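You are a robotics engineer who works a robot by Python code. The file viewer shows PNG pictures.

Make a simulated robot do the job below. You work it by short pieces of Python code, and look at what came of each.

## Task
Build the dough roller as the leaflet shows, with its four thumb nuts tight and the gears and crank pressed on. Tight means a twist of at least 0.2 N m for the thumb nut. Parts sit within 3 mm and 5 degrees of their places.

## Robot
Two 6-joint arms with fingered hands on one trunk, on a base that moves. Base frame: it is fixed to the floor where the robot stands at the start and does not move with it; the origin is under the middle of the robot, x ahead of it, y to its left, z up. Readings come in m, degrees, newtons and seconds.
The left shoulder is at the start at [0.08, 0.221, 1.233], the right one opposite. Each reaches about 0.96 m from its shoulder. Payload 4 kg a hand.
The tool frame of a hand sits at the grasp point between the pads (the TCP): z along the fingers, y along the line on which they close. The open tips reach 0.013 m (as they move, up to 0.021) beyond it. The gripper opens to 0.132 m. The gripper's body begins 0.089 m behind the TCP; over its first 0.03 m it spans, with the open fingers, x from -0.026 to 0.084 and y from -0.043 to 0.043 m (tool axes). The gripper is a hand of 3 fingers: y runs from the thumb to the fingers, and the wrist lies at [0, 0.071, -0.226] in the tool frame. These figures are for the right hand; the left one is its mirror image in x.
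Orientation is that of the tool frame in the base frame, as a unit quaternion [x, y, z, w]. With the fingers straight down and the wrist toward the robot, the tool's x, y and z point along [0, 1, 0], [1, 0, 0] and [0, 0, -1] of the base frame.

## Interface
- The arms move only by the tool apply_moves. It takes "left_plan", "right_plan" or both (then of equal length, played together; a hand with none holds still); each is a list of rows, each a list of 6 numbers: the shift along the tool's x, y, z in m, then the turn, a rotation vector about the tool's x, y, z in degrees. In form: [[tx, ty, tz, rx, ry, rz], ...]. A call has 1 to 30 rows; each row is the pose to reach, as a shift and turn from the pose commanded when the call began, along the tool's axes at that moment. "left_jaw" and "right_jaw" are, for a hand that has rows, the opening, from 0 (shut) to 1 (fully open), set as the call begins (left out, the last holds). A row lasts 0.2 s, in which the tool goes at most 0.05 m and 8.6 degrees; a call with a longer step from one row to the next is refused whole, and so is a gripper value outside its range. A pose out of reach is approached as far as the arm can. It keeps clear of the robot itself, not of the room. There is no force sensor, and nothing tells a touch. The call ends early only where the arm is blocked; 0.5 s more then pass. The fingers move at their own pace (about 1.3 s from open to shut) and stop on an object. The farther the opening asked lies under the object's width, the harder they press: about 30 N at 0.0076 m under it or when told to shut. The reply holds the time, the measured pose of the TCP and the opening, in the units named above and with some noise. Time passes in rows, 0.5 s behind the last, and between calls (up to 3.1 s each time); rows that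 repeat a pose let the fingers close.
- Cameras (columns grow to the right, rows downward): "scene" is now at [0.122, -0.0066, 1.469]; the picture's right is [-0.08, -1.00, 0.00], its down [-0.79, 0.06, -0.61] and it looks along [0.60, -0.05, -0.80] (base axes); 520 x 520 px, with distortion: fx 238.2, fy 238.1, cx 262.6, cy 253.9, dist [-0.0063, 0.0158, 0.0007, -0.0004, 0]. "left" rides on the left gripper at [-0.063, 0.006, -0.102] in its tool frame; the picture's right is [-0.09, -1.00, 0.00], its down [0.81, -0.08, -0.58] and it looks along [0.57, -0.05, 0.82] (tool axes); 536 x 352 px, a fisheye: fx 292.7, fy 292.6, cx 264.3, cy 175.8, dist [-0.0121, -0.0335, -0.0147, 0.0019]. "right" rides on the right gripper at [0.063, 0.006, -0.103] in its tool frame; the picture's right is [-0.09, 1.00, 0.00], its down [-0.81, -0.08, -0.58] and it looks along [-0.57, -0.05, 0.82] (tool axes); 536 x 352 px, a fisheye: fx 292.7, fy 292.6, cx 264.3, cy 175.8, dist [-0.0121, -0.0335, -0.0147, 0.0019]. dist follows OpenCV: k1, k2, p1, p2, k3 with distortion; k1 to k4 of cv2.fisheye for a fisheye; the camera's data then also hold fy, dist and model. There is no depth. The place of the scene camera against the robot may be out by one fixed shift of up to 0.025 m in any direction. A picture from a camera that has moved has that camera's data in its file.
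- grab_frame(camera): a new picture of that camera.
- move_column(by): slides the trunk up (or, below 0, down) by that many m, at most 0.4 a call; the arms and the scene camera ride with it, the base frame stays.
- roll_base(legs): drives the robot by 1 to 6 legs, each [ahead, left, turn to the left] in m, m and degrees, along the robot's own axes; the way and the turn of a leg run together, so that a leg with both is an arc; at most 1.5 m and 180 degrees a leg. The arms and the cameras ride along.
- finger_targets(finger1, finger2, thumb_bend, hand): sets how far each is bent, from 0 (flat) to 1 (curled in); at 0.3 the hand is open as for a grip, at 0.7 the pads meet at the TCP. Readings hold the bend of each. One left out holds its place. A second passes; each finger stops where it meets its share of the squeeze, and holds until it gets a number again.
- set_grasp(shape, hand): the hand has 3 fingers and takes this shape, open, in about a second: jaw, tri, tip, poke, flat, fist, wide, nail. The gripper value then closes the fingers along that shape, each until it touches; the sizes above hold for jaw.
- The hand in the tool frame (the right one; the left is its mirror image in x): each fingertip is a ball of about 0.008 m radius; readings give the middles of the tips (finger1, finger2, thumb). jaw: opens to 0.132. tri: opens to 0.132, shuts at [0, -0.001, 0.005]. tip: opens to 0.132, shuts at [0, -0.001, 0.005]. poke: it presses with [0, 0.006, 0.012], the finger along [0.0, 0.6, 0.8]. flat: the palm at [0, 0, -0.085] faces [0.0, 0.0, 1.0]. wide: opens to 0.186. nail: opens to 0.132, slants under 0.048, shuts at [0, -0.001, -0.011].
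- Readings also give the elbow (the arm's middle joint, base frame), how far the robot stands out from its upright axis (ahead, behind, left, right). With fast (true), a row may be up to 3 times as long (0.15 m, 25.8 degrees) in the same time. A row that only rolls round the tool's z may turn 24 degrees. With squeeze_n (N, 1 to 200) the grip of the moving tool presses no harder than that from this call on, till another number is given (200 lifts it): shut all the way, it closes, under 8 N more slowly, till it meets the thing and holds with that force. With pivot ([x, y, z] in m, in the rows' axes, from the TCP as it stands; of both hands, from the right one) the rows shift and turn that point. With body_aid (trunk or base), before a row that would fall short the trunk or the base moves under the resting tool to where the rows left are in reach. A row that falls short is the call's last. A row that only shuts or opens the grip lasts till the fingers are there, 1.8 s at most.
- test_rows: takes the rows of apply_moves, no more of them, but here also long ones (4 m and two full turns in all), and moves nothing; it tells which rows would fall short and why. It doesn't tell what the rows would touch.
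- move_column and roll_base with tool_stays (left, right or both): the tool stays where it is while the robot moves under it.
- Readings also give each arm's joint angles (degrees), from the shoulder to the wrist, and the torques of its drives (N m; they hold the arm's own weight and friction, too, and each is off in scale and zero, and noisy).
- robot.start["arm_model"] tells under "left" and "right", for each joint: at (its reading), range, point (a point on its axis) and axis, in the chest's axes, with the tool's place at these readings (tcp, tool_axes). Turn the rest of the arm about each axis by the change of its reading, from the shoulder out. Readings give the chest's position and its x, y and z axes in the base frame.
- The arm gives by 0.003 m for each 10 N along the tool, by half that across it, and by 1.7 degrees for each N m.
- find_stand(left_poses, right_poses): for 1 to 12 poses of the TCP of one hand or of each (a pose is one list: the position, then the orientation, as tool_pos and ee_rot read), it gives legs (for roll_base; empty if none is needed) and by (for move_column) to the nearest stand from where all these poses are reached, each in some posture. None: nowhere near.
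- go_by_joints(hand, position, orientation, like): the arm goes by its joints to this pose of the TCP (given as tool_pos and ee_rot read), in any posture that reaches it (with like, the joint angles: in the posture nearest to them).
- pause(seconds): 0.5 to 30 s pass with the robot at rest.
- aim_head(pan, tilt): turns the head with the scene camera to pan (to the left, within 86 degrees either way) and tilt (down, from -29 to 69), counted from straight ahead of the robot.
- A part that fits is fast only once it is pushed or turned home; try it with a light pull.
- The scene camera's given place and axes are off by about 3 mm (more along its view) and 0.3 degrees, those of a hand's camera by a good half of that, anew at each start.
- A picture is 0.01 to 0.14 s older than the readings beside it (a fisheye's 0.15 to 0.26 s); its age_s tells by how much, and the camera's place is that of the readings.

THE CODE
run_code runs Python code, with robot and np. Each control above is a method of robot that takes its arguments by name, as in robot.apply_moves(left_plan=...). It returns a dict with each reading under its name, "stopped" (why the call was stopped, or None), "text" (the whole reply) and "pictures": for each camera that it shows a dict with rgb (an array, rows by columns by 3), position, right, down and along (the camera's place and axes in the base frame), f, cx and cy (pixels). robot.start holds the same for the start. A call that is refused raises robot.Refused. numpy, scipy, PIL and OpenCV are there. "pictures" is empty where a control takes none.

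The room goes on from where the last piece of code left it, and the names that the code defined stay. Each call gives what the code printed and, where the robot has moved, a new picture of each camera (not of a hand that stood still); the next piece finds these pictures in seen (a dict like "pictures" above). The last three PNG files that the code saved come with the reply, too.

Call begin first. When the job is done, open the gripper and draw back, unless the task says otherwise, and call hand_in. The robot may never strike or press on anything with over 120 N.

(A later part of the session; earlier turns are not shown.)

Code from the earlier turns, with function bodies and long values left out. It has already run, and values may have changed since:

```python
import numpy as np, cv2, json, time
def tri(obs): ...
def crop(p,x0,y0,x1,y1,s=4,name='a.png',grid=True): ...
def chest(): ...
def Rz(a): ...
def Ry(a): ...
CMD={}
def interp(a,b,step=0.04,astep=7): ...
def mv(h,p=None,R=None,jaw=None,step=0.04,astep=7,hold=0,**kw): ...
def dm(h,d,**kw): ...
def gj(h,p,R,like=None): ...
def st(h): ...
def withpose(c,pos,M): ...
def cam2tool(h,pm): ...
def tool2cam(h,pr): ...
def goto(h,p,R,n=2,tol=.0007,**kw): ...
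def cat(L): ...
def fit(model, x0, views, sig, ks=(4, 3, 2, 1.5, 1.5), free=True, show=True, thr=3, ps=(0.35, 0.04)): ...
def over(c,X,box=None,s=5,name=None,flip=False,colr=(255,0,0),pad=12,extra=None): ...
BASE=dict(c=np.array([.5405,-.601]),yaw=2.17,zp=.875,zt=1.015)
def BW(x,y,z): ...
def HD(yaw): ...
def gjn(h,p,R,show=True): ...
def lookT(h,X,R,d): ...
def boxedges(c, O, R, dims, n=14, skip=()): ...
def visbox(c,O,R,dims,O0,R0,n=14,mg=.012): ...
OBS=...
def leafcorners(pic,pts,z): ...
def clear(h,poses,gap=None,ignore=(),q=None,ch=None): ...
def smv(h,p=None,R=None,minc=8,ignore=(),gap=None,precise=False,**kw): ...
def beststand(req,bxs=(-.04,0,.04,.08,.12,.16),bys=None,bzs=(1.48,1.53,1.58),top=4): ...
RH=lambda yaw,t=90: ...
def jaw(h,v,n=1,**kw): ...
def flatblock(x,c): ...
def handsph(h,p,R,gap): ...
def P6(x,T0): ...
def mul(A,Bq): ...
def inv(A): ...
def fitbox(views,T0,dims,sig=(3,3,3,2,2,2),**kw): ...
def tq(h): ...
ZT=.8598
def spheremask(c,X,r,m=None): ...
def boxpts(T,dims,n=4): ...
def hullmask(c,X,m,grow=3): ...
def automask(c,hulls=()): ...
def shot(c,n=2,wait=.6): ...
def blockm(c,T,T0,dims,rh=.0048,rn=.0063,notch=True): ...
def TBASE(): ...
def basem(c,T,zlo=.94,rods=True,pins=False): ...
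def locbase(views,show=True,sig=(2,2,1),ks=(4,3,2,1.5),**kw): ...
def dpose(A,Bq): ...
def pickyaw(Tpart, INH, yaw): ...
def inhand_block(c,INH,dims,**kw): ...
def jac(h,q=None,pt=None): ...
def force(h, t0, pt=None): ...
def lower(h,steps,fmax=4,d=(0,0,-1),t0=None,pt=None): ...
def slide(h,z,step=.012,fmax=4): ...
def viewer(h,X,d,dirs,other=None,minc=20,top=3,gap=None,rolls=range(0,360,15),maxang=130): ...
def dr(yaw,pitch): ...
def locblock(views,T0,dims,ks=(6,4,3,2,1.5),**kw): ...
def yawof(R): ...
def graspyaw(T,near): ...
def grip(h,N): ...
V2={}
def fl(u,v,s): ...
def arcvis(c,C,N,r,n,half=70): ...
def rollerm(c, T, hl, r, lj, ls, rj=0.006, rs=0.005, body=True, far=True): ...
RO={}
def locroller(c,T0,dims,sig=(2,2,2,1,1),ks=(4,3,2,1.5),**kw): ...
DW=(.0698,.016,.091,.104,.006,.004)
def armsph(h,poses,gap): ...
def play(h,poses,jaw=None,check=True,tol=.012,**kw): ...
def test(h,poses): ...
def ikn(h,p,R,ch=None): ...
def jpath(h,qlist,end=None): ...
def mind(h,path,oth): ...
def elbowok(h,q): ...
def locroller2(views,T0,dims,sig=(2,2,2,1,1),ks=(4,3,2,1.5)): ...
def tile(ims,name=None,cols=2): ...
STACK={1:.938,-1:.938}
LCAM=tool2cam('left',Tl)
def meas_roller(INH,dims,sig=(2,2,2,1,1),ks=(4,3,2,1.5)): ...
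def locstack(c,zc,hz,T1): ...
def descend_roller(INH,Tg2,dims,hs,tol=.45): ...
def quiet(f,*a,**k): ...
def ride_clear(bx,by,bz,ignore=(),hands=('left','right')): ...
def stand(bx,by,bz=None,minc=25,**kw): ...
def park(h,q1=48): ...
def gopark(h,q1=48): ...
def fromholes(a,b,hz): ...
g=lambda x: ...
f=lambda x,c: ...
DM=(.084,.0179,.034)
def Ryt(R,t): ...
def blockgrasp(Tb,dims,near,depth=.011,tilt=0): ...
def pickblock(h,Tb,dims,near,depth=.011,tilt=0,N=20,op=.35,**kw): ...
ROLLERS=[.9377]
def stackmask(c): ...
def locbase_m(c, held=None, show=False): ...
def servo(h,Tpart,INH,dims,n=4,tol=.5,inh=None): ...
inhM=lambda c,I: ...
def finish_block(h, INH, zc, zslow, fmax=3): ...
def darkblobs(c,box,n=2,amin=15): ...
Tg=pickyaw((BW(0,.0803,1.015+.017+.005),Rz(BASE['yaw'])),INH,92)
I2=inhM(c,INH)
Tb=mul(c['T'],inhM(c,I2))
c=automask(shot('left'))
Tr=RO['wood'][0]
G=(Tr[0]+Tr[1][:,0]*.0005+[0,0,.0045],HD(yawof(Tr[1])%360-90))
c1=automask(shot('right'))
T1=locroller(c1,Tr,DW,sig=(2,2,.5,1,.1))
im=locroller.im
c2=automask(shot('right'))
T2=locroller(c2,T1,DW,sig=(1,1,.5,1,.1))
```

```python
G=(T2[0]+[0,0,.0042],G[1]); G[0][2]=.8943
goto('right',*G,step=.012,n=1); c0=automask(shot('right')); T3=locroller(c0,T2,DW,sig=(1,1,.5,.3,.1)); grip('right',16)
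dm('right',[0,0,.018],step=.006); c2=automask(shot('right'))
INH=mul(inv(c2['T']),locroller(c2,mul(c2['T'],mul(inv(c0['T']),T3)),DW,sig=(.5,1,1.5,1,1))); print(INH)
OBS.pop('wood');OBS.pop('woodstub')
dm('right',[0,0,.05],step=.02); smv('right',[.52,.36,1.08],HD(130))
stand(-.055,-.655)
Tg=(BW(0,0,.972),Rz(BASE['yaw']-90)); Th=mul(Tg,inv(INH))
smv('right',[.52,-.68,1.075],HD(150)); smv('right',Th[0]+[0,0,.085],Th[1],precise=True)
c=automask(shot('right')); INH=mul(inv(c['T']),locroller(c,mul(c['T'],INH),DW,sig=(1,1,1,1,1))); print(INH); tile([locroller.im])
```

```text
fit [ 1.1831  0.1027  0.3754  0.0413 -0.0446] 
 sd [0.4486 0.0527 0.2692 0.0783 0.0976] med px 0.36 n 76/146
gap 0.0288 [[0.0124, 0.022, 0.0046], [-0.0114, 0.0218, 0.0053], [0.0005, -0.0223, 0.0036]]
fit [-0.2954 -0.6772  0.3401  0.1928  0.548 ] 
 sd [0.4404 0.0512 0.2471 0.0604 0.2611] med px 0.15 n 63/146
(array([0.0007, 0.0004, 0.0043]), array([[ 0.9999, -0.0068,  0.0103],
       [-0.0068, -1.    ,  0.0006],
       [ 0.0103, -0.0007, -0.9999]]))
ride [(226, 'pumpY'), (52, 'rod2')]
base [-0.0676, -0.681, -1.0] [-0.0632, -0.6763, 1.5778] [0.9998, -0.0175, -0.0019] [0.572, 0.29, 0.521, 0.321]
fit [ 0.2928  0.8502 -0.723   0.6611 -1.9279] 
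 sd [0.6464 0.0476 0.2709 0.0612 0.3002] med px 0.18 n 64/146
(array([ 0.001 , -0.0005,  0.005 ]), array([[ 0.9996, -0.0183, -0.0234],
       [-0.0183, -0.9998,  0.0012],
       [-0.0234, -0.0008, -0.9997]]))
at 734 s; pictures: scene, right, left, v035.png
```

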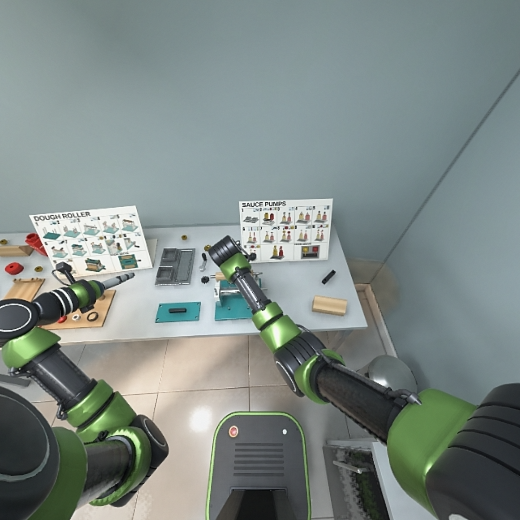

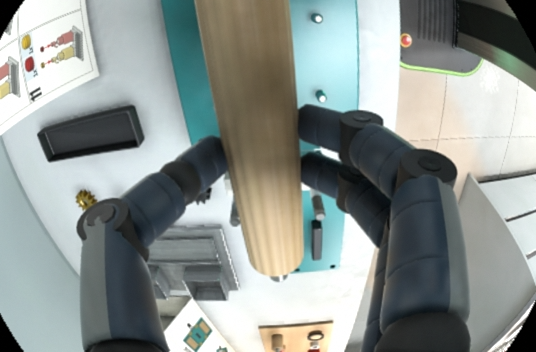

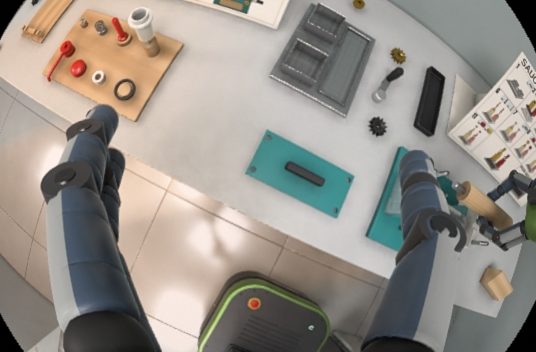

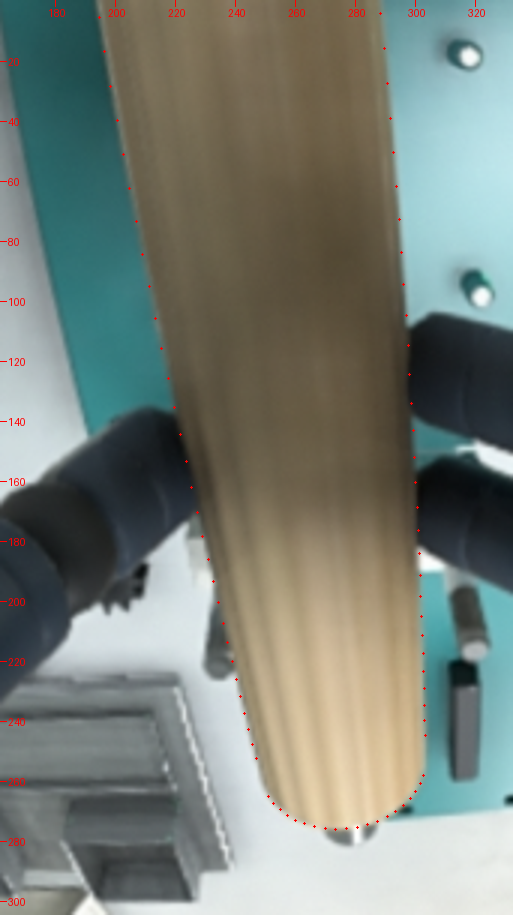

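```python
VL=cam2tool('left',LCAM); VL=(VL[0]+[-.005,0,.025],VL[1])
smv('left',[.42,-.33,1.14],Ry(-35)@HD(105))
path=interp(CMD['left'],VL); oth=armsph('right',[CMD['right'],Th],.03); print(clear('left',path),mind('left',path,oth)); r=test('left',path); assert 'every row' in r['text']
mv('left',*VL)
c=shot('left'); X,r_=handsph('right',*CMD['right'],.03); 
Tl=locbase_m(c,np.vstack([boxpts(mul(CMD['right'],INH),(.25,.034,.034))]),True); print(dpose(Tl,c['T'])); LCAM=tool2cam('left',Tl); tile(locbase.ims)
Th=mul(Tg,inv(INH)); mv('right',Th[0]+[0,0,.03],Th[1],step=.02)
INH,T1=meas_roller(INH,DW,(2,1,2,.5,2),(6,4,3,2,1.5)); print(INH,dpose(T1,Tg))
o,ims=locstack(meas_roller.c[0],.955,.034,T1); tile([locroller2.ims[0]]); tile(ims)
```

```text
[(50, 'rod2'), (73, 'stackL'), (103, 'roller')] 0.05658017615526835
every row is in reach
left fingertips at the last pose, as now bent (base frame): [[0.446, -0.517, 1.065], [0.451, -0.516, 1.041], [0.399, -0.656, 1.039]]
fit [0.6211 1.0817 0.0231] 
 sd [0.3885 0.3831 0.1088] med px 0.30 n 166/170
(array([-0.68, -1.09, -0.56]), array([ 0.01,  0.03, -0.03]))
fit [-1.9949  0.0594  0.12   -0.0214 -0.7089] 
 sd [0.1185 0.049  0.084  0.0629 0.0697] med px 0.38 n 195/312
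(array([-0.001 , -0.0005,  0.0049]), array([[ 0.9992, -0.0179, -0.0357],
       [-0.0179, -0.9998,  0.0014],
       [-0.0358, -0.0008, -0.9994]])) (array([-0.9 ,  1.21, 30.07]), array([-0.61, -0.27, -0.35]))
fit [-1.0004  0.229   0.3748 -0.5585] 
 sd [0.3234 0.128  0.1976 0.2291] med px 0.24 n 92/126
fit [ 0.2507 -0.3787 -0.0349  0.0554] 
 sd [0.3431 0.259  0.2317 0.2358] med px 0.30 n 84/126
at 741 s; pictures: scene, right, left, v036.png, v037.png, v038.png
```

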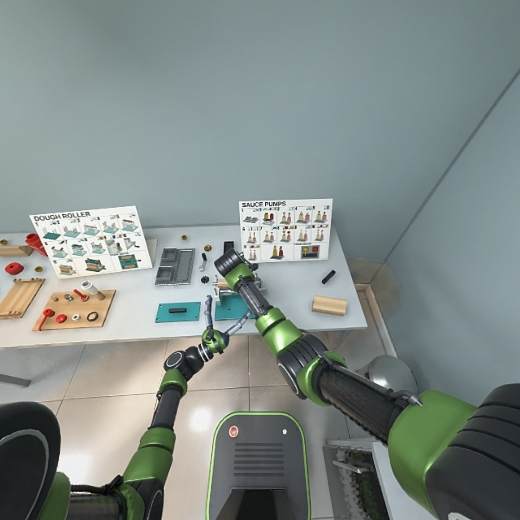

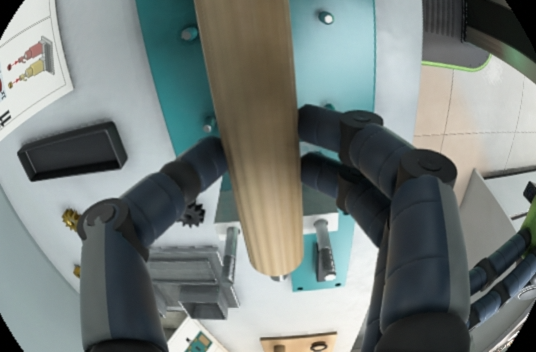

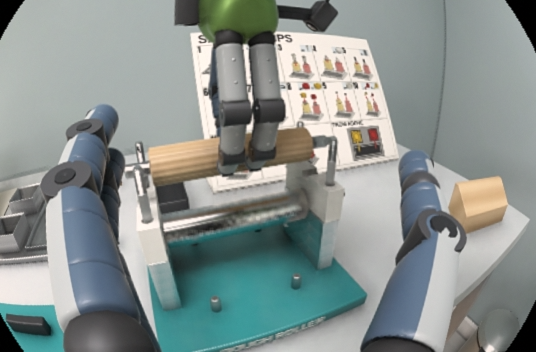

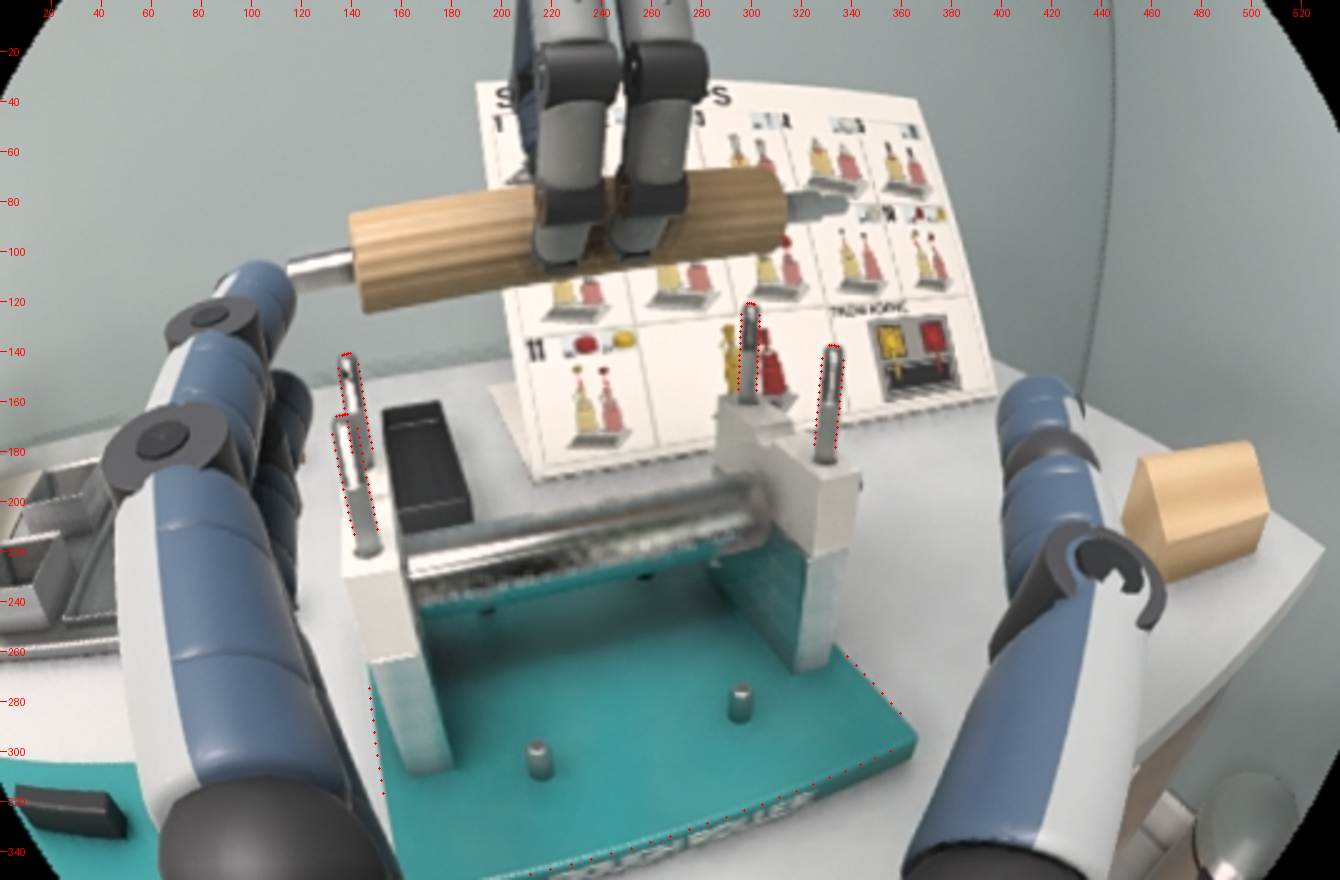

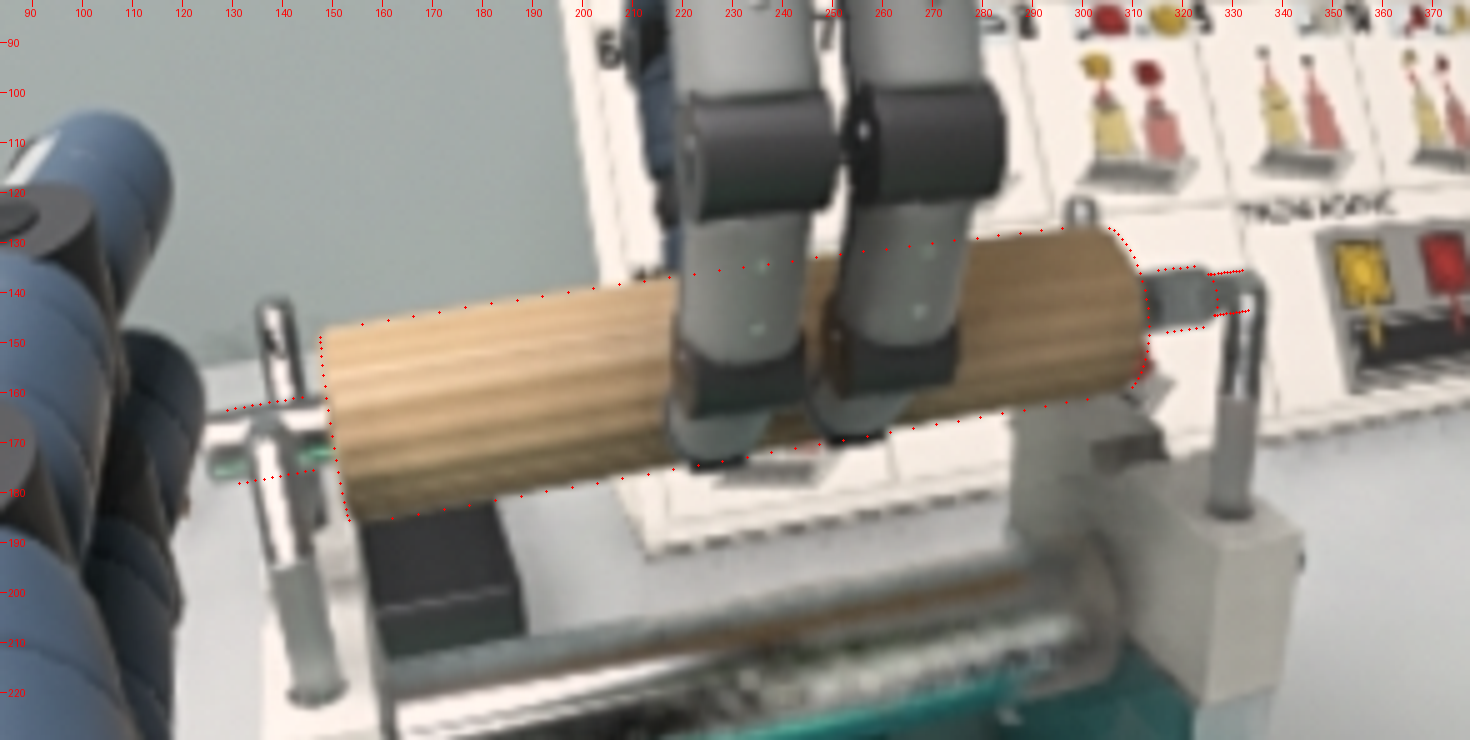

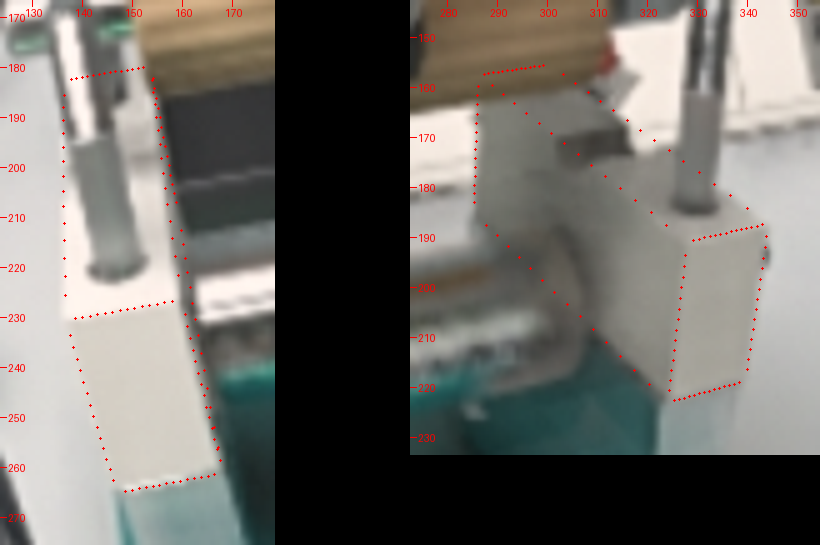

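```python
Tg2=(Tg[0]+[-.0002,.0001,0],Tg[1])
INH,ok=quiet(descend_roller,INH,Tg2,DW,[.018,.0155,.0125,.008,.003],tol=.55)
if ok: lower('right',[.0015,.001,.001,.0005],fmax=3)
INH,T1=meas_roller(INH,DW,(1,.7,1,.5,1)); print(dpose(T1,Tg2)); tile([locroller2.ims[0]])
```

```text
0.018 (array([ 1.27,  0.06, 17.5 ]), array([-0.26, -0.27,  0.23])) [ 0.59 16.43  0.21  6.63 -0.38  0.4  -0.14]
0.018 (array([-1.27,  0.49, 18.04]), array([-0.31,  0.35, -0.35])) [ 0.68 16.53  0.13  6.34 -0.36  0.46 -0.09]
0.018 (array([ 0.69,  0.24, 17.23]), array([ 0.48, -0.1 ,  0.13])) [ 0.29 16.34  0.2   6.71 -0.37  0.38 -0.13]
0.0155 (array([-0.92, -0.12, 16.17]), array([-0.51,  0.02,  0.15])) [ 0.51 16.5   0.4   6.85 -0.37  0.42 -0.17]
0.0155 (array([-0.13,  0.7 , 15.5 ]), array([0.32, 0.11, 0.13])) [ 0.89 15.99  0.29  6.85 -0.3   0.36 -0.18]
0.0155 (array([ 0.56, -0.04, 15.27]), array([ 0.19,  0.09, -0.33])) [ 0.46 16.19  0.21  6.9  -0.36  0.4  -0.12]
0.0125 (array([-0.05, -0.98, 12.41]), array([-0.54, -0.33,  0.18])) [ 0.63 16.39  0.16  7.01 -0.42  0.37 -0.14]
0.0125 (array([-0.64,  0.26, 12.25]), array([-0.2 ,  0.33,  0.18])) [ 0.62 16.38  0.39  6.7  -0.33  0.4  -0.11]
0.008 (array([-0.1 ,  0.14,  9.14]), array([ 0.57, -0.15, -0.25])) [ 0.44 16.05  0.28  6.66 -0.37  0.4  -0.11]
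0.008 (array([ 1.33, -0.6 ,  7.24]), array([ 0.04, -0.11,  0.26])) [ 0.54 16.05  0.28  6.86 -0.37  0.38 -0.09]
0.008 (array([0.1 , 0.87, 8.06]), array([ 0.04,  0.08, -0.24])) [ 0.31 16.08  0.04  6.94 -0.37  0.39 -0.1 ]
0.008 (array([-0.43, -0.74,  7.61]), array([-0.34,  0.03,  0.23])) [ 0.41 16.48  0.16  6.76 -0.35  0.4  -0.13]
0.003 (array([0.09, 0.84, 4.06]), array([ 0.12,  0.05, -0.25])) [ 0.53 16.05  0.13  6.67 -0.34  0.38 -0.11]
0.003 (array([ 0.2 , -0.24,  3.15]), array([-0.15, -0.09,  0.05])) [ 0.56 16.42  0.44  6.68 -0.39  0.37 -0.1 ]
z 0.9790 err [1.  0.1 1.6] F [-0.4 -0.7  0.7] [0.14 0.04 0.01]
z 0.9780 err [1.1 0.4 2.4] F [-0.8 -0.2  1.1] [ 0.01 -0.01  0.  ]
z 0.9770 err [ 0.6 -1.9  0.5] F [-1.  -0.3  1.1] [ 0.02 -0.04 -0.01]
z 0.9765 err [-1.4  0.1 -0.9] F [ 0.1 -0.4  0.9] [0.04 0.11 0.04]
fit [0.4668 0.0463 0.5069 0.2515 0.0987] 
 sd [0.1387 0.0485 0.0998 0.0624 0.0898] med px 0.31 n 175/312
(array([-0.79, -0.47, -0.59]), array([-0.01, -0.1 ,  0.37]))
at 770 s; pictures: scene, right, v039.png
```

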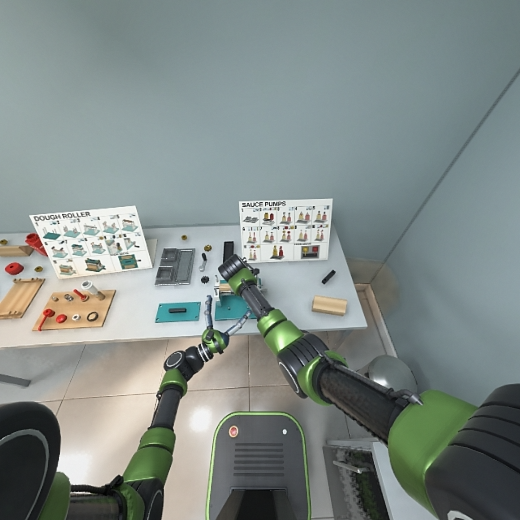

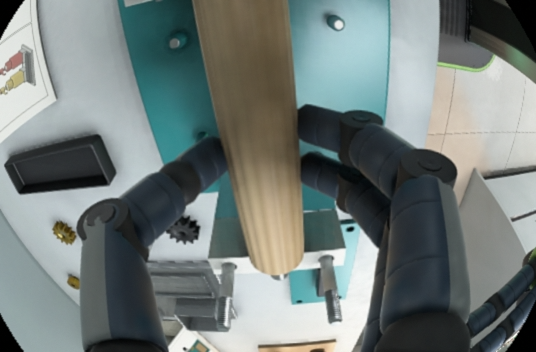

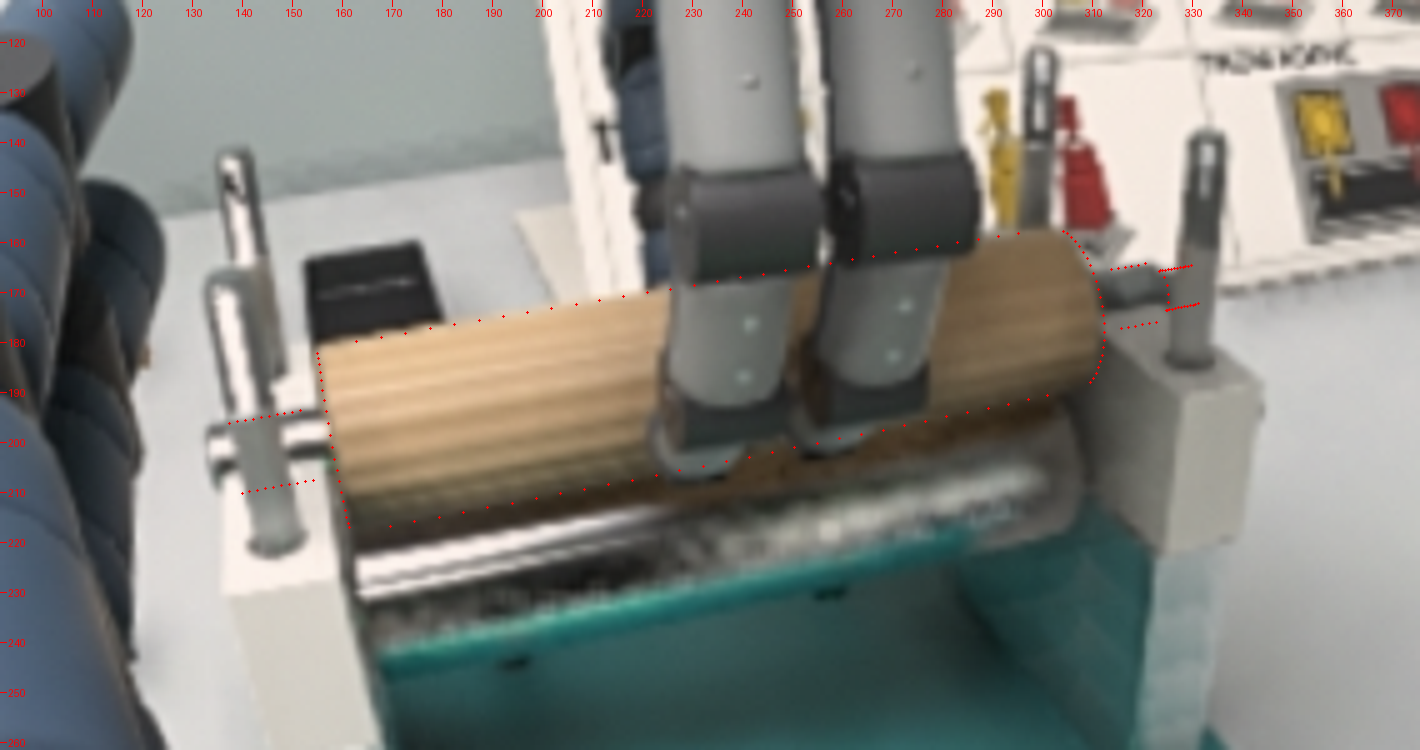

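```python
jaw('right',.4,2); dm('right',[0,0,.025],step=.01); dm('right',[0,0,.07],step=.03)
c=automask(withpose(shot('left'),*LCAM)); T1=locroller2([c],Tg2,DW,(1,.3,1,.2,1)); print(dpose(T1,Tg2)); tile([locroller2.ims[0]])
ROLLERS.append(.9717); OBS['roller2']=(tuple(BW(0,-.007,0)[:2]),2.2,(.016,.098),.988)
smv('left',[.42,-.33,1.14],Ry(-35)@HD(105)); gopark('left')
K=[V2['capR1'],V2['capR2']]
a=tri([(K[0],288,126.3),(K[1],257,130.5)]); b=tri([(K[0],263.7,197.3),(K[1],275.5,196.3)]); print(a,b)
T0=fromholes(a[0],b[0],.018)
g=lambda x:(T0[0]+np.array([x[0],x[1],0])*1e-3+[0,0,(x[3]-.018)/2],Rz(x[2])@T0[1])
f=lambda x,c: blockm(c,g(x),T0,(x[4],x[5],x[3]),x[6],notch=False)
x=fit(f,[0,0,0,.018,.084,.018,.0048],K,[2,2,2,.003,.001,.001,.0005]); TcR=g(x); print(TcR[0],yawof(TcR[1]))
tile([over(c,f(x,c)[0],None,6,pad=15) for c in fit.views])
```

```text
fit [-0.1241 -0.1616 -0.6219 -0.0777 -0.2545] 
 sd [0.1956 0.2566 0.1537 0.1848 0.1231] med px 0.32 n 143/166
(array([-0.17,  0.12, -0.62]), array([-0.25, -0.01, -0.08]))
(array([ 0.667 , -1.0361,  0.8773]), [array([0.6, 0.4]), array([-0.8, -0. ])]) (array([ 0.6246, -0.9917,  0.8762]), [array([0.5, 0.3]), array([-0.6, -0. ])])
Traceback (most recent call last):
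  File "code106", line 11, in <module>
    x=fit(f,[0,0,0,.018,.084,.018,.0048],K,[2,2,2,.003,.001,.001,.0005]); TcR=g(x); print(TcR[0],yawof(TcR[1]))
  File "code26", line 50, in fit
    r=res(z); Jm=np.stack([(res(z+np.eye(len(z))[i]*1e-3)-r)/1e-3 for i in range(len(z))],1) if it==0 else Jm
  File "code26", line 48, in res
    return np.concatenate([((proj(c,model(x0+(z*sc)[:nx],c)[0])-e)*nr).sum(1)*w for c,(e,nr,w) in zip(vs(z),E)])
                             ~~~~~~~~~~~~~~~~~~~~~~~~~~~~~~~~~~^~
ValueError: operands could not be broadcast together with shapes (174,2) (146,2)
at 778 s; pictures: scene, right, left, v040.png
```

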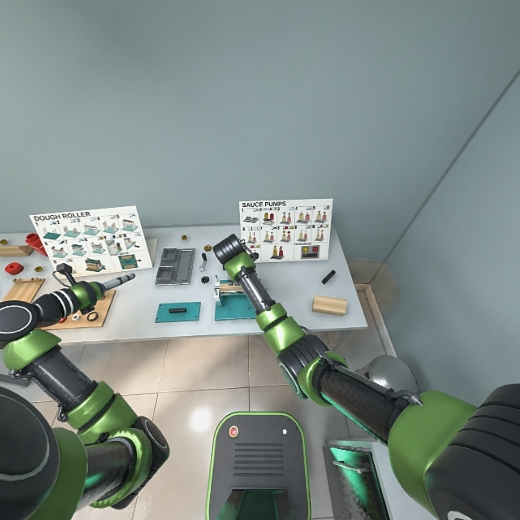

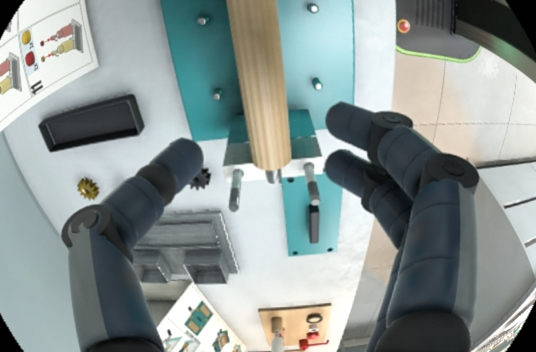

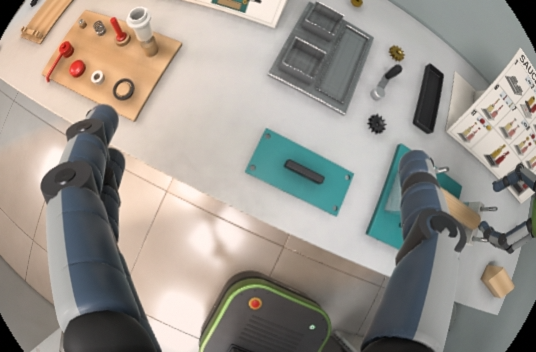

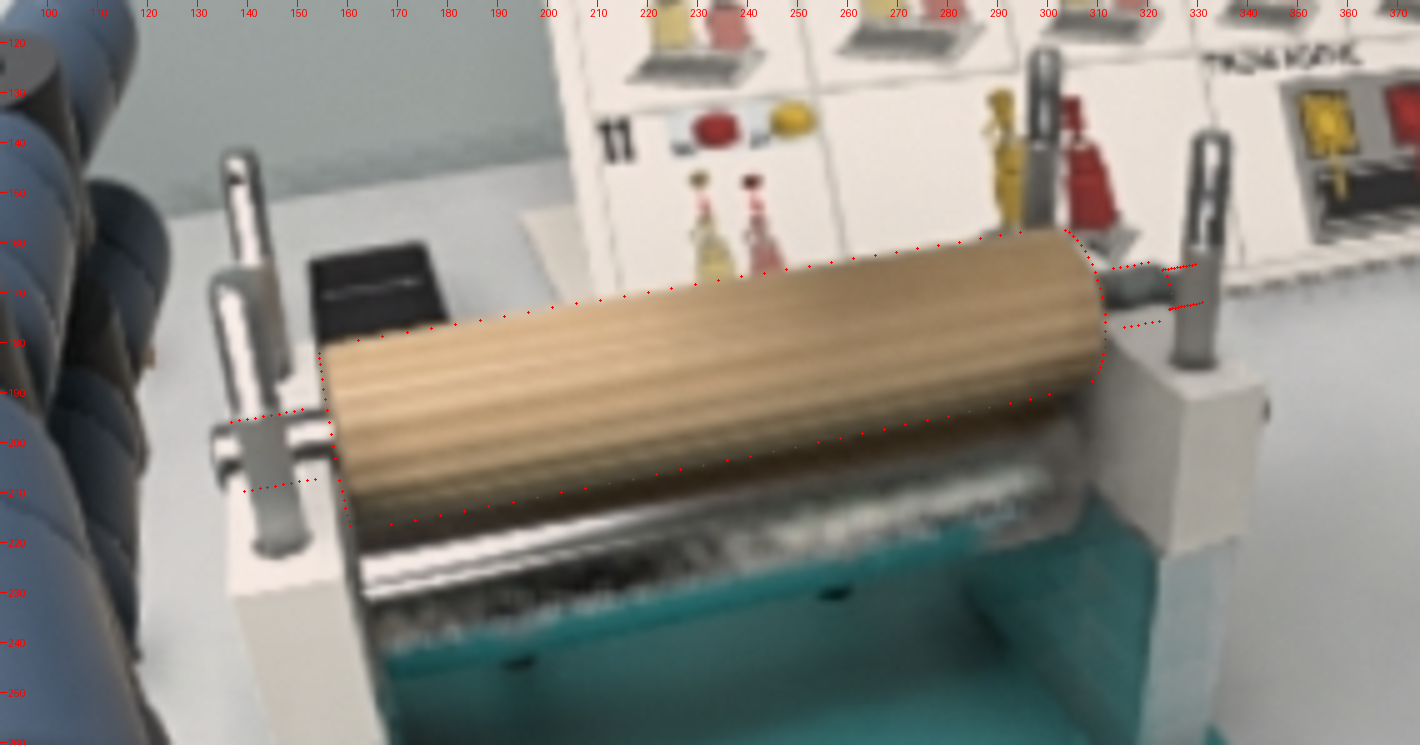

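```python
def visbox(c,O,R,dims,O0,R0,n=14,mg=.012):
    L=boxedges(c,O,R,dims,n); c0=dict(position=c['raw'][0]); L0=boxedges(c0,O0,R0,np.round(np.array(dims)/.006+.13)*.006,1)
    return cat([l[0] for l,l0 in zip(L,L0) if max(l0[1])>mg])
x=fit(f,[0,0,0,.018,.084,.018,.0048],K,[2,2,2,.002,.001,.001,.0005]); TcR=g(x); print(TcR[0],yawof(TcR[1]))
tile([over(c,f(x,c)[0],None,6,pad=15) for c in fit.views])
smv('right',[.47,-.85,1.15],Ry(-15)@HD(140))
pR,RR=np.array([.46,-.93,1.17]),Ry(-35)@HD(255); qR,_=gjn('right',pR,RR); gj('right',pR,RR,qR); st('right')
```

```text
fit [ 0.1015 -0.8892  0.0857  0.0195  0.0834  0.0179  0.0047] 
 sd [0.2787 0.306  0.0892 0.0004 0.0002 0.0001 0.0001] med px 0.16 n 346/348
[ 0.6459 -1.0148  0.8696] 133.71922181054163
[ 16.9093  -4.5009   0.     125.4046  50.216  -88.1279  88.0258] 21.59543008655453 box [ 0.3155 -1.025   1.1203] [ 0.5807 -0.7253  1.3541]
right t 785.7 pos [0.4608, -0.9292, 1.1701] err [0.8 0.8 0.1] [ 0.04  0.15 -0.16] gap 0.0523 q [16.7, -4.8, 0.0, 125.9, 50.0, -88.0, 88.5]
at 786 s; pictures: scene, right, v041.png
```

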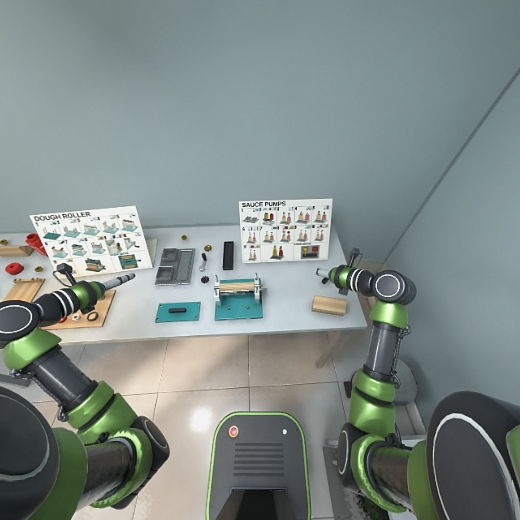

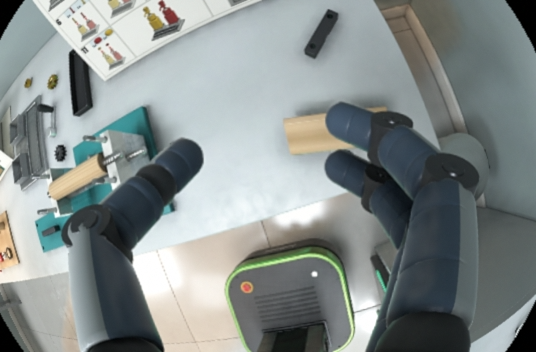

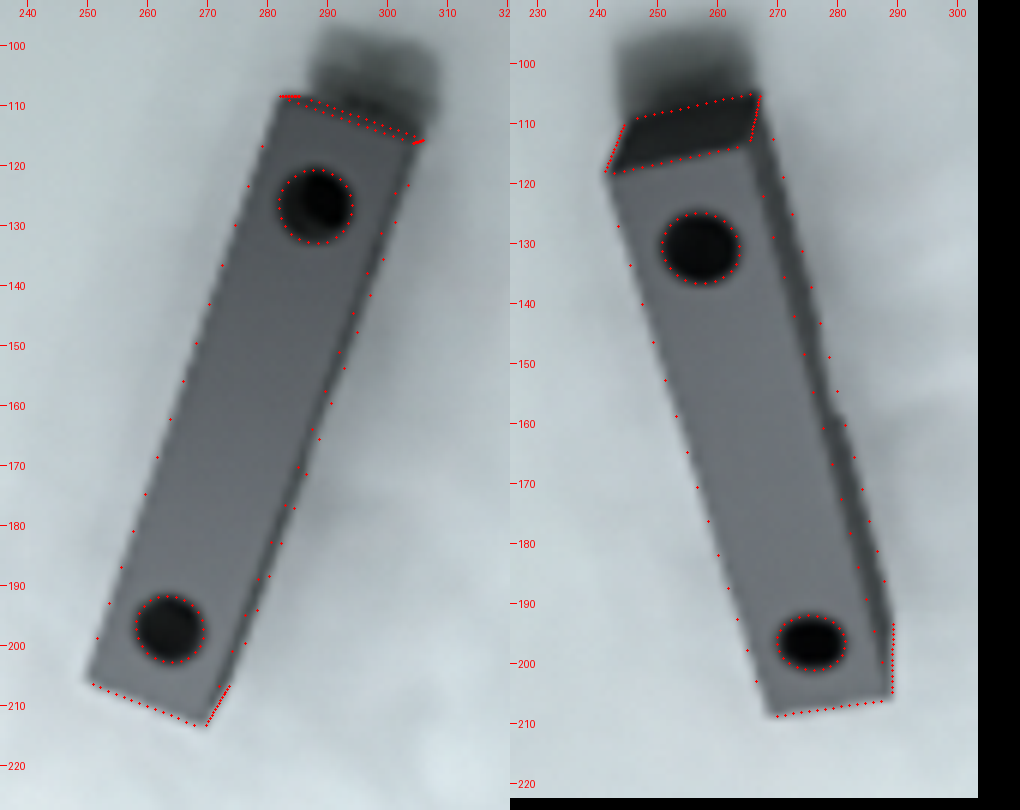

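```python
DC=(.0838,.0179,.019)
def pickcap(h,Tb,near,off=.024,N=15,op=.33):
    sx=1 if h=='right' else -1
    def gp(T):
        R=HD(graspyaw(T,near)); return np.r_[T[0][:2],ZT+.0155]+R[:,0]*sx*off,R
    G=gp(Tb); jaw(h,op); smv(h,G[0]+[0,0,.07],G[1]); smv(h,G[0]+[0,0,.028],G[1],precise=True)
    c=automask(shot(h)); T2=locblock([c],Tb,DC,ks=(4,3,2,1.5),rh=.0047,notch=False); print('moved',dpose(T2,Tb)); assert np.linalg.norm(T2[0]-Tb[0])<.004 and fit.med<.5
    G=gp(T2); cl=clear(h,[G],ignore=('capL',)); print(cl); assert cl[0][0]>0
    goto(h,*G,step=.012,n=1); grip(h,N); dm(h,[0,0,.015],step=.007); dm(h,[0,0,.045],step=.02)
    c=shot(h); T0=mul(c['T'],mul(inv(G),T2)); f=lambda x,c: blockm(c,P6(x,T0),T0,(.0838,.0179,x[6]),.0047,notch=False)
    x=fit(f,[0]*6+[.019],[c],[2,2,2,3,3,2,.002],free=False); tile([over(c,f(x,c)[0],None,4,pad=30)]); return mul(inv(c['T']),P6(x,T0)),x[6]
stand(.06,-.62)
INH,hc=pickcap('right',TcR,224); print(INH,hc)
```

```text
ride [(231, 'pumpR'), (213, 'rod1')]
base [0.055, -0.6205, -0.2] [0.0571, -0.6205, 1.5772] [1.0, -0.0012, -0.0003] [0.554, 0.29, 0.517, 0.376]
fit [-0.3512 -0.4899  0.5175  0.0339] 
 sd [0.0843 0.1029 0.1983 0.0873] med px 0.23 n 144/146
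moved (array([-0.35, -0.49,  0.52]), array([0.  , 0.  , 0.03]))
[(2, 'table'), (63, 'leaf10'), (77, 'ramp2')]
gap 0.0157 [[0.0118, 0.0148, 0.0051], [-0.0117, 0.014, 0.0052], [0.0, -0.0146, 0.0026]]
fit [-0.1446  0.8718 -0.7304  1.2504 -2.5856 -2.157   0.0203] 
 sd [0.1574 0.1965 0.4344 0.3057 0.3431 0.0959 0.0004] med px 0.18 n 146/146
(array([-0.0247, -0.0005,  0.0059]), array([[-0.9992, -0.0373, -0.0158],
       [-0.038 ,  0.9981,  0.0475],
       [ 0.014 ,  0.0481, -0.9987]])) 0.020272050102329006
at 803 s; pictures: scene, right, left, v042.png
```

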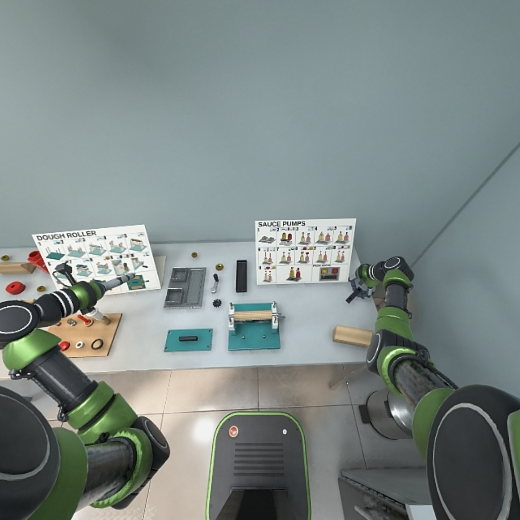

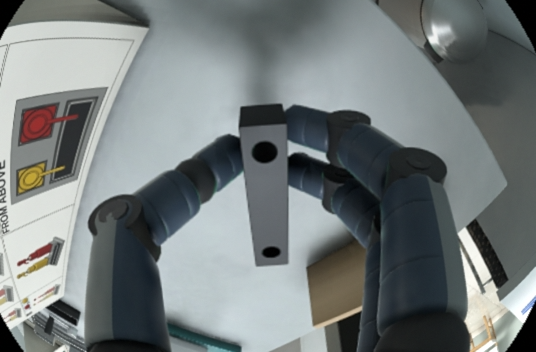

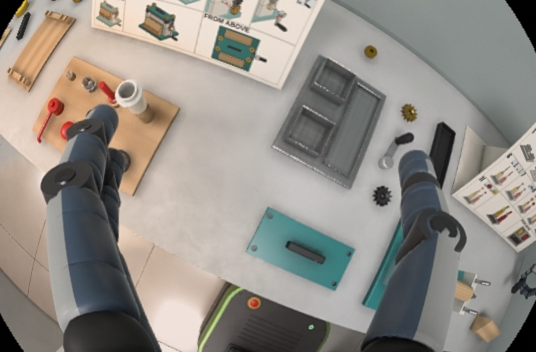

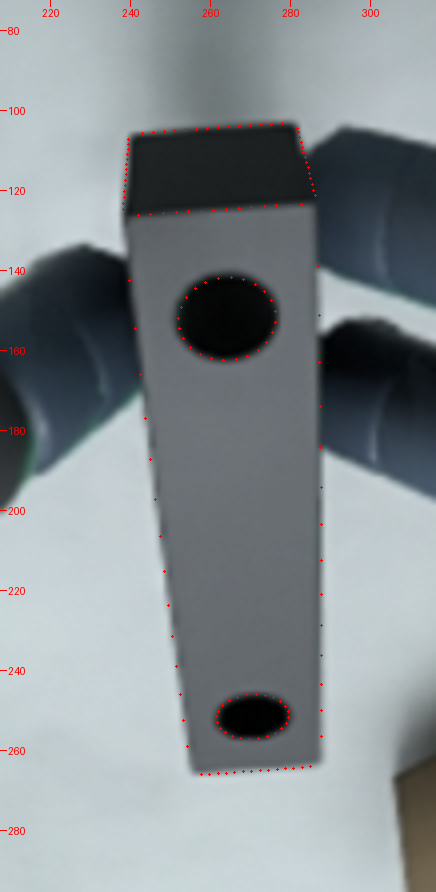

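```python
DC=(.0838,.0179,.020); inhC=lambda c,I: inhand_block(c,I,DC,rh=.0047,notch=False)
smv('right',[.58,-.92,1.07],HD(235)); stand(.02,-.68)
Tg=pickyaw((BW(0,-.0803,1.015+.010+.005),Rz(BASE['yaw'])),INH,272); Th=mul(Tg,inv(INH))
smv('right',Th[0]+[0,-.07,.025],Th[1]); c=shot('right'); INH=inhC(c,INH); CMD['right']=c['T']; Th=mul(Tg,inv(INH)); smv('right',Th[0]+[0,0,.012],Th[1],minc=5)
INH=quiet(servo,'right',Tg,INH,DC,inh=inhC); tile(locbase.ims)
dm('right',[0,0,-.001]); ok=lower('right',[.002,.002,.002,.003],fmax=2.5)
c=shot('right'); I2=inhC(c,INH); print(dpose(I2,INH))
```

```text
ride [(234, 'pumpR'), (137, 'ramp2')]
base [0.0169, -0.6778, 0.1] [0.0213, -0.6773, 1.5779] [1.0, -0.0007, -0.003] [0.6, 0.29, 0.519, 0.417]
fit [ 0.1719  0.768   0.2867 -0.6533  0.2406 -0.4173] 
 sd [0.1525 0.0715 0.2039 0.409  0.1666 0.0964] med px 0.23 n 146/146
servo [0.4  0.03 0.1 ] [-0.21  0.22  0.17] base [-0.05 -0.26  0.  ] [ 0.    0.   -0.27] px 0.12
z 1.0324 err [-1.2  0.2 -2.2] F [-0.5  0.3  0.4] [-0.09 -0.07 -0.08]
z 1.0304 err [-2.  -0.5 -0. ] F [-0.1 -0.4  1.1] [ 0.    0.05 -0.05]
z 1.0284 err [-1.6 -1.6 -2. ] F [ 0.3 -0.3  0.7] [-0.01  0.06 -0.02]
z 1.0254 err [ 0.  -0.2  0.2] F [-0.6  0.3 -0. ] [-0.08 -0.04 -0.05]
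fit [-0.0445  0.0748 -0.0045  0.0399  0.0563 -0.1403] 
 sd [0.1591 0.0723 0.2062 0.4099 0.1654 0.1035] med px 0.24 n 146/146
(array([-0.04, -0.08,  0.  ]), array([ 0.05, -0.06,  0.14]))
at 816 s; pictures: scene, right, left, v043.png
```

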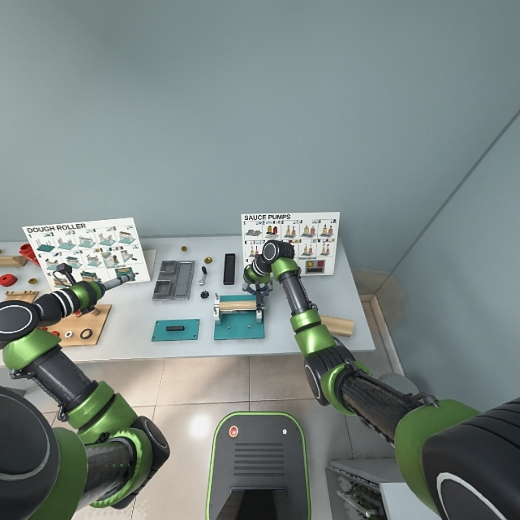

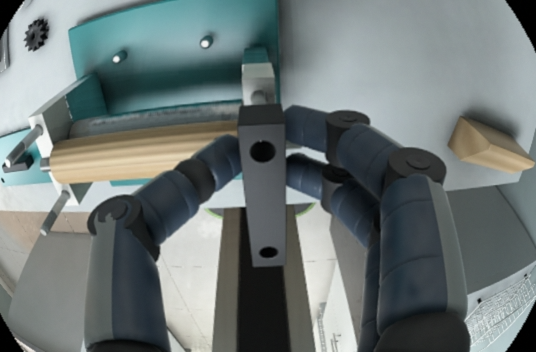

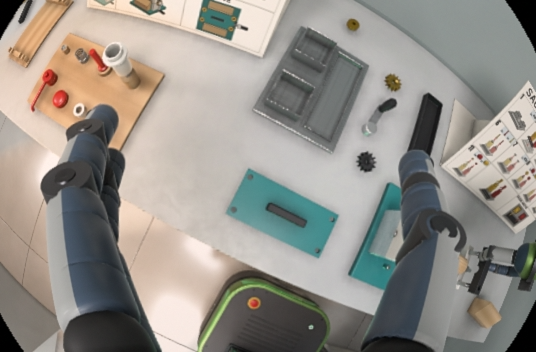

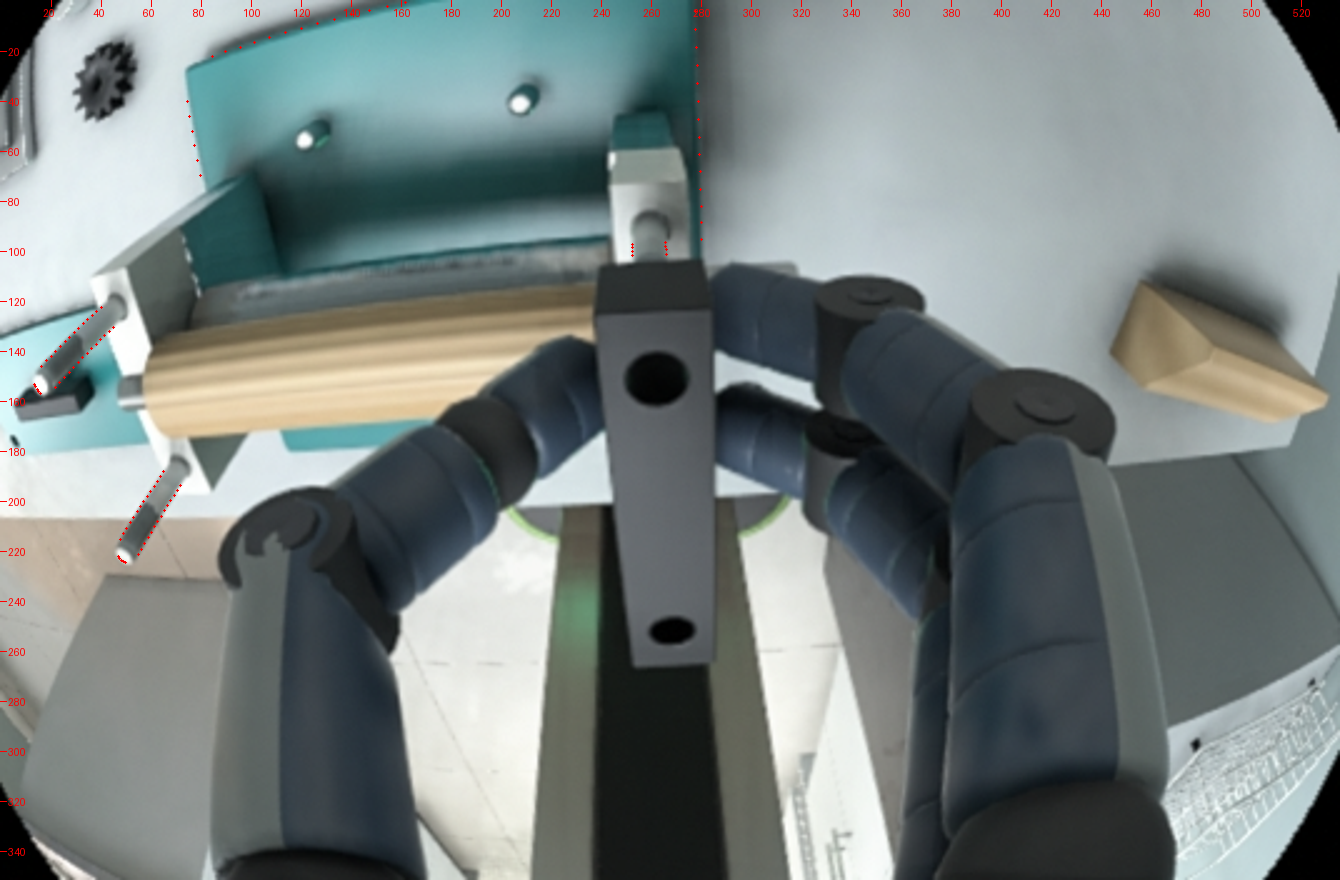

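```python
c=finish_block('right',I2,.982,.019,fmax=2.5); I3=inhC(c,I2); print(dpose(mul(c['T'],I3),(BW(0,-.08,.982),Tg[1])))
```

```text
z 1.0114 err [ 0.5 -0.4  1. ] F [0.3 0.2 0.3] [-0.06  0.05  0.04]
z 1.0063 err [ 0.4 -0.8 -1.6] F [-0.4 -0.  -0.2] [ 0.09 -0.01  0.02]
z 1.0033 err [-0.5 -2.  -1.6] F [-0.3  0.8  1.6] [-0.04 -0.03 -0.03]
z 1.0003 err [ 0.3 -2.1  0.4] F [-0.4  1.7  1.3] [-0.02 -0.08 -0.04]
z 0.9973 err [ 0.5 -1.3 -0.5] F [-0.6  0.6  0.9] [ 0.09 -0.03 -0.02]
z 0.9943 err [-0.4 -3.   0.2] F [-0.1 -0.4  1.4] [ 0.03 -0.07 -0.06]
z 0.9913 err [-1.1 -2.1  0.1] F [-0.4 -0.1  0.5] [ 0.   -0.11 -0.04]
z 0.9893 err [-1.4 -1.4 -0.1] F [-0.2 -0.5  0.7] [-0.04 -0.07 -0.02]
z 0.9883 err [-1.4 -1.5  0.6] F [-0.1 -0.1  0.9] [ 0.   -0.09 -0.03]
z 0.9873 err [-0.5 -1.3 -0.3] F [-0.4 -0.   1.1] [ 0.02 -0.07 -0.04]
z 0.9863 err [-0.6 -1.8  0.2] F [-0.7  0.5  3.7] [-0.02 -0.08 -0.02]
contact
part z 0.9813789096062294 wanted 0.982
fit [ 1.1482  0.6874  1.0208 -2.2701 -0.2459 -0.3217] 
 sd [0.2004 0.0865 0.27   0.48   0.2356 0.1177] med px 0.28 n 132/146
(array([ 1.51, -1.16,  0.4 ]), array([-2.28, -0.02, -0.42]))
at 824 s; pictures: scene, right
```

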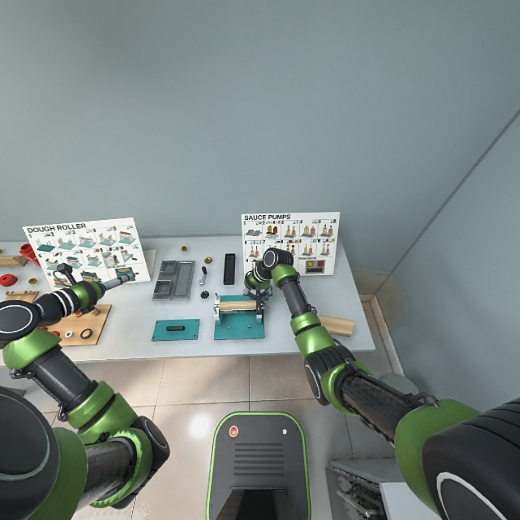

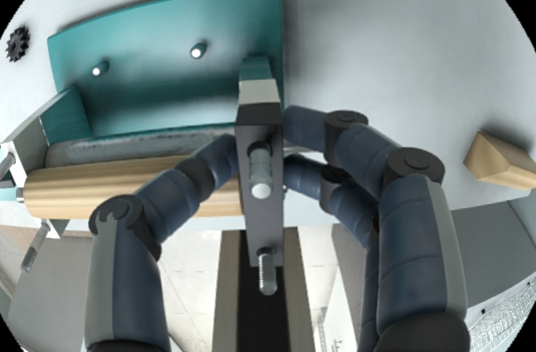

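```python
dm('right',[0,0,.0007]); jaw('right',.3,2); dm('right',[0,0,.012],step=.006); dm('right',[0,0,.05],step=.02)
c=automask(shot('right')); T2=locblock([c],(BW(0,-.08,.982),Tg[1]),DC,rh=.0047,notch=False); print(dpose(T2,(BW(0,-.08,.982),Tg[1])))
STACK[-1]=.992; OBS['stackR']=OBS['stackR'][:3]+(.992,)
smv('right',[.5,-.85,1.12],Ry(-20)@HD(255)); gopark('right',35)
stand(.02,.35)
K=[]
for X,R,d in (([.593,.51,.875],Ry(-25)@HD(100),.25),([.593,.51,.875],Ry(-5)@HD(135),.22)):
    p,R=lookT('left',X,R,d); smv('left',p,R,minc=20); K.append(automask(shot('left')))
tile([crop(c,180,90,350,260,5,None) for c in K])
```

```text
fit [ 0.9773 -1.3378 -0.2602 -0.1073] 
 sd [0.1521 0.0705 0.3106 0.1341] med px 0.33 n 138/146
(array([ 0.98, -1.34, -0.26]), array([ 0.  ,  0.  , -0.11]))
ride [(213, 'pumpY'), (187, 'rod2')]
base [0.0171, 0.3409, 0.2] [0.0188, 0.3418, 1.5767] [1.0, 0.002, -0.0013] [0.517, 0.29, 0.516, 0.463]
Traceback (most recent call last):
  File "code111", line 9, in <module>
    p,R=lookT('left',X,R,d); smv('left',p,R,minc=20); K.append(automask(shot('left')))
                             ~~~^^^^^^^^^^^^^^^^^^^^
  File "code35", line 50, in smv
    if c[0][0]<minc: raise Exception('too close %s'%c)
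                     ^^^^^^^^^^^^^^^^^^^^^^^^^^^^^^^^^
Exception: too close [(6, 'boardY'), (50, 'capY'), (52, 'botY')]
at 842 s; pictures: scene, right, left
```

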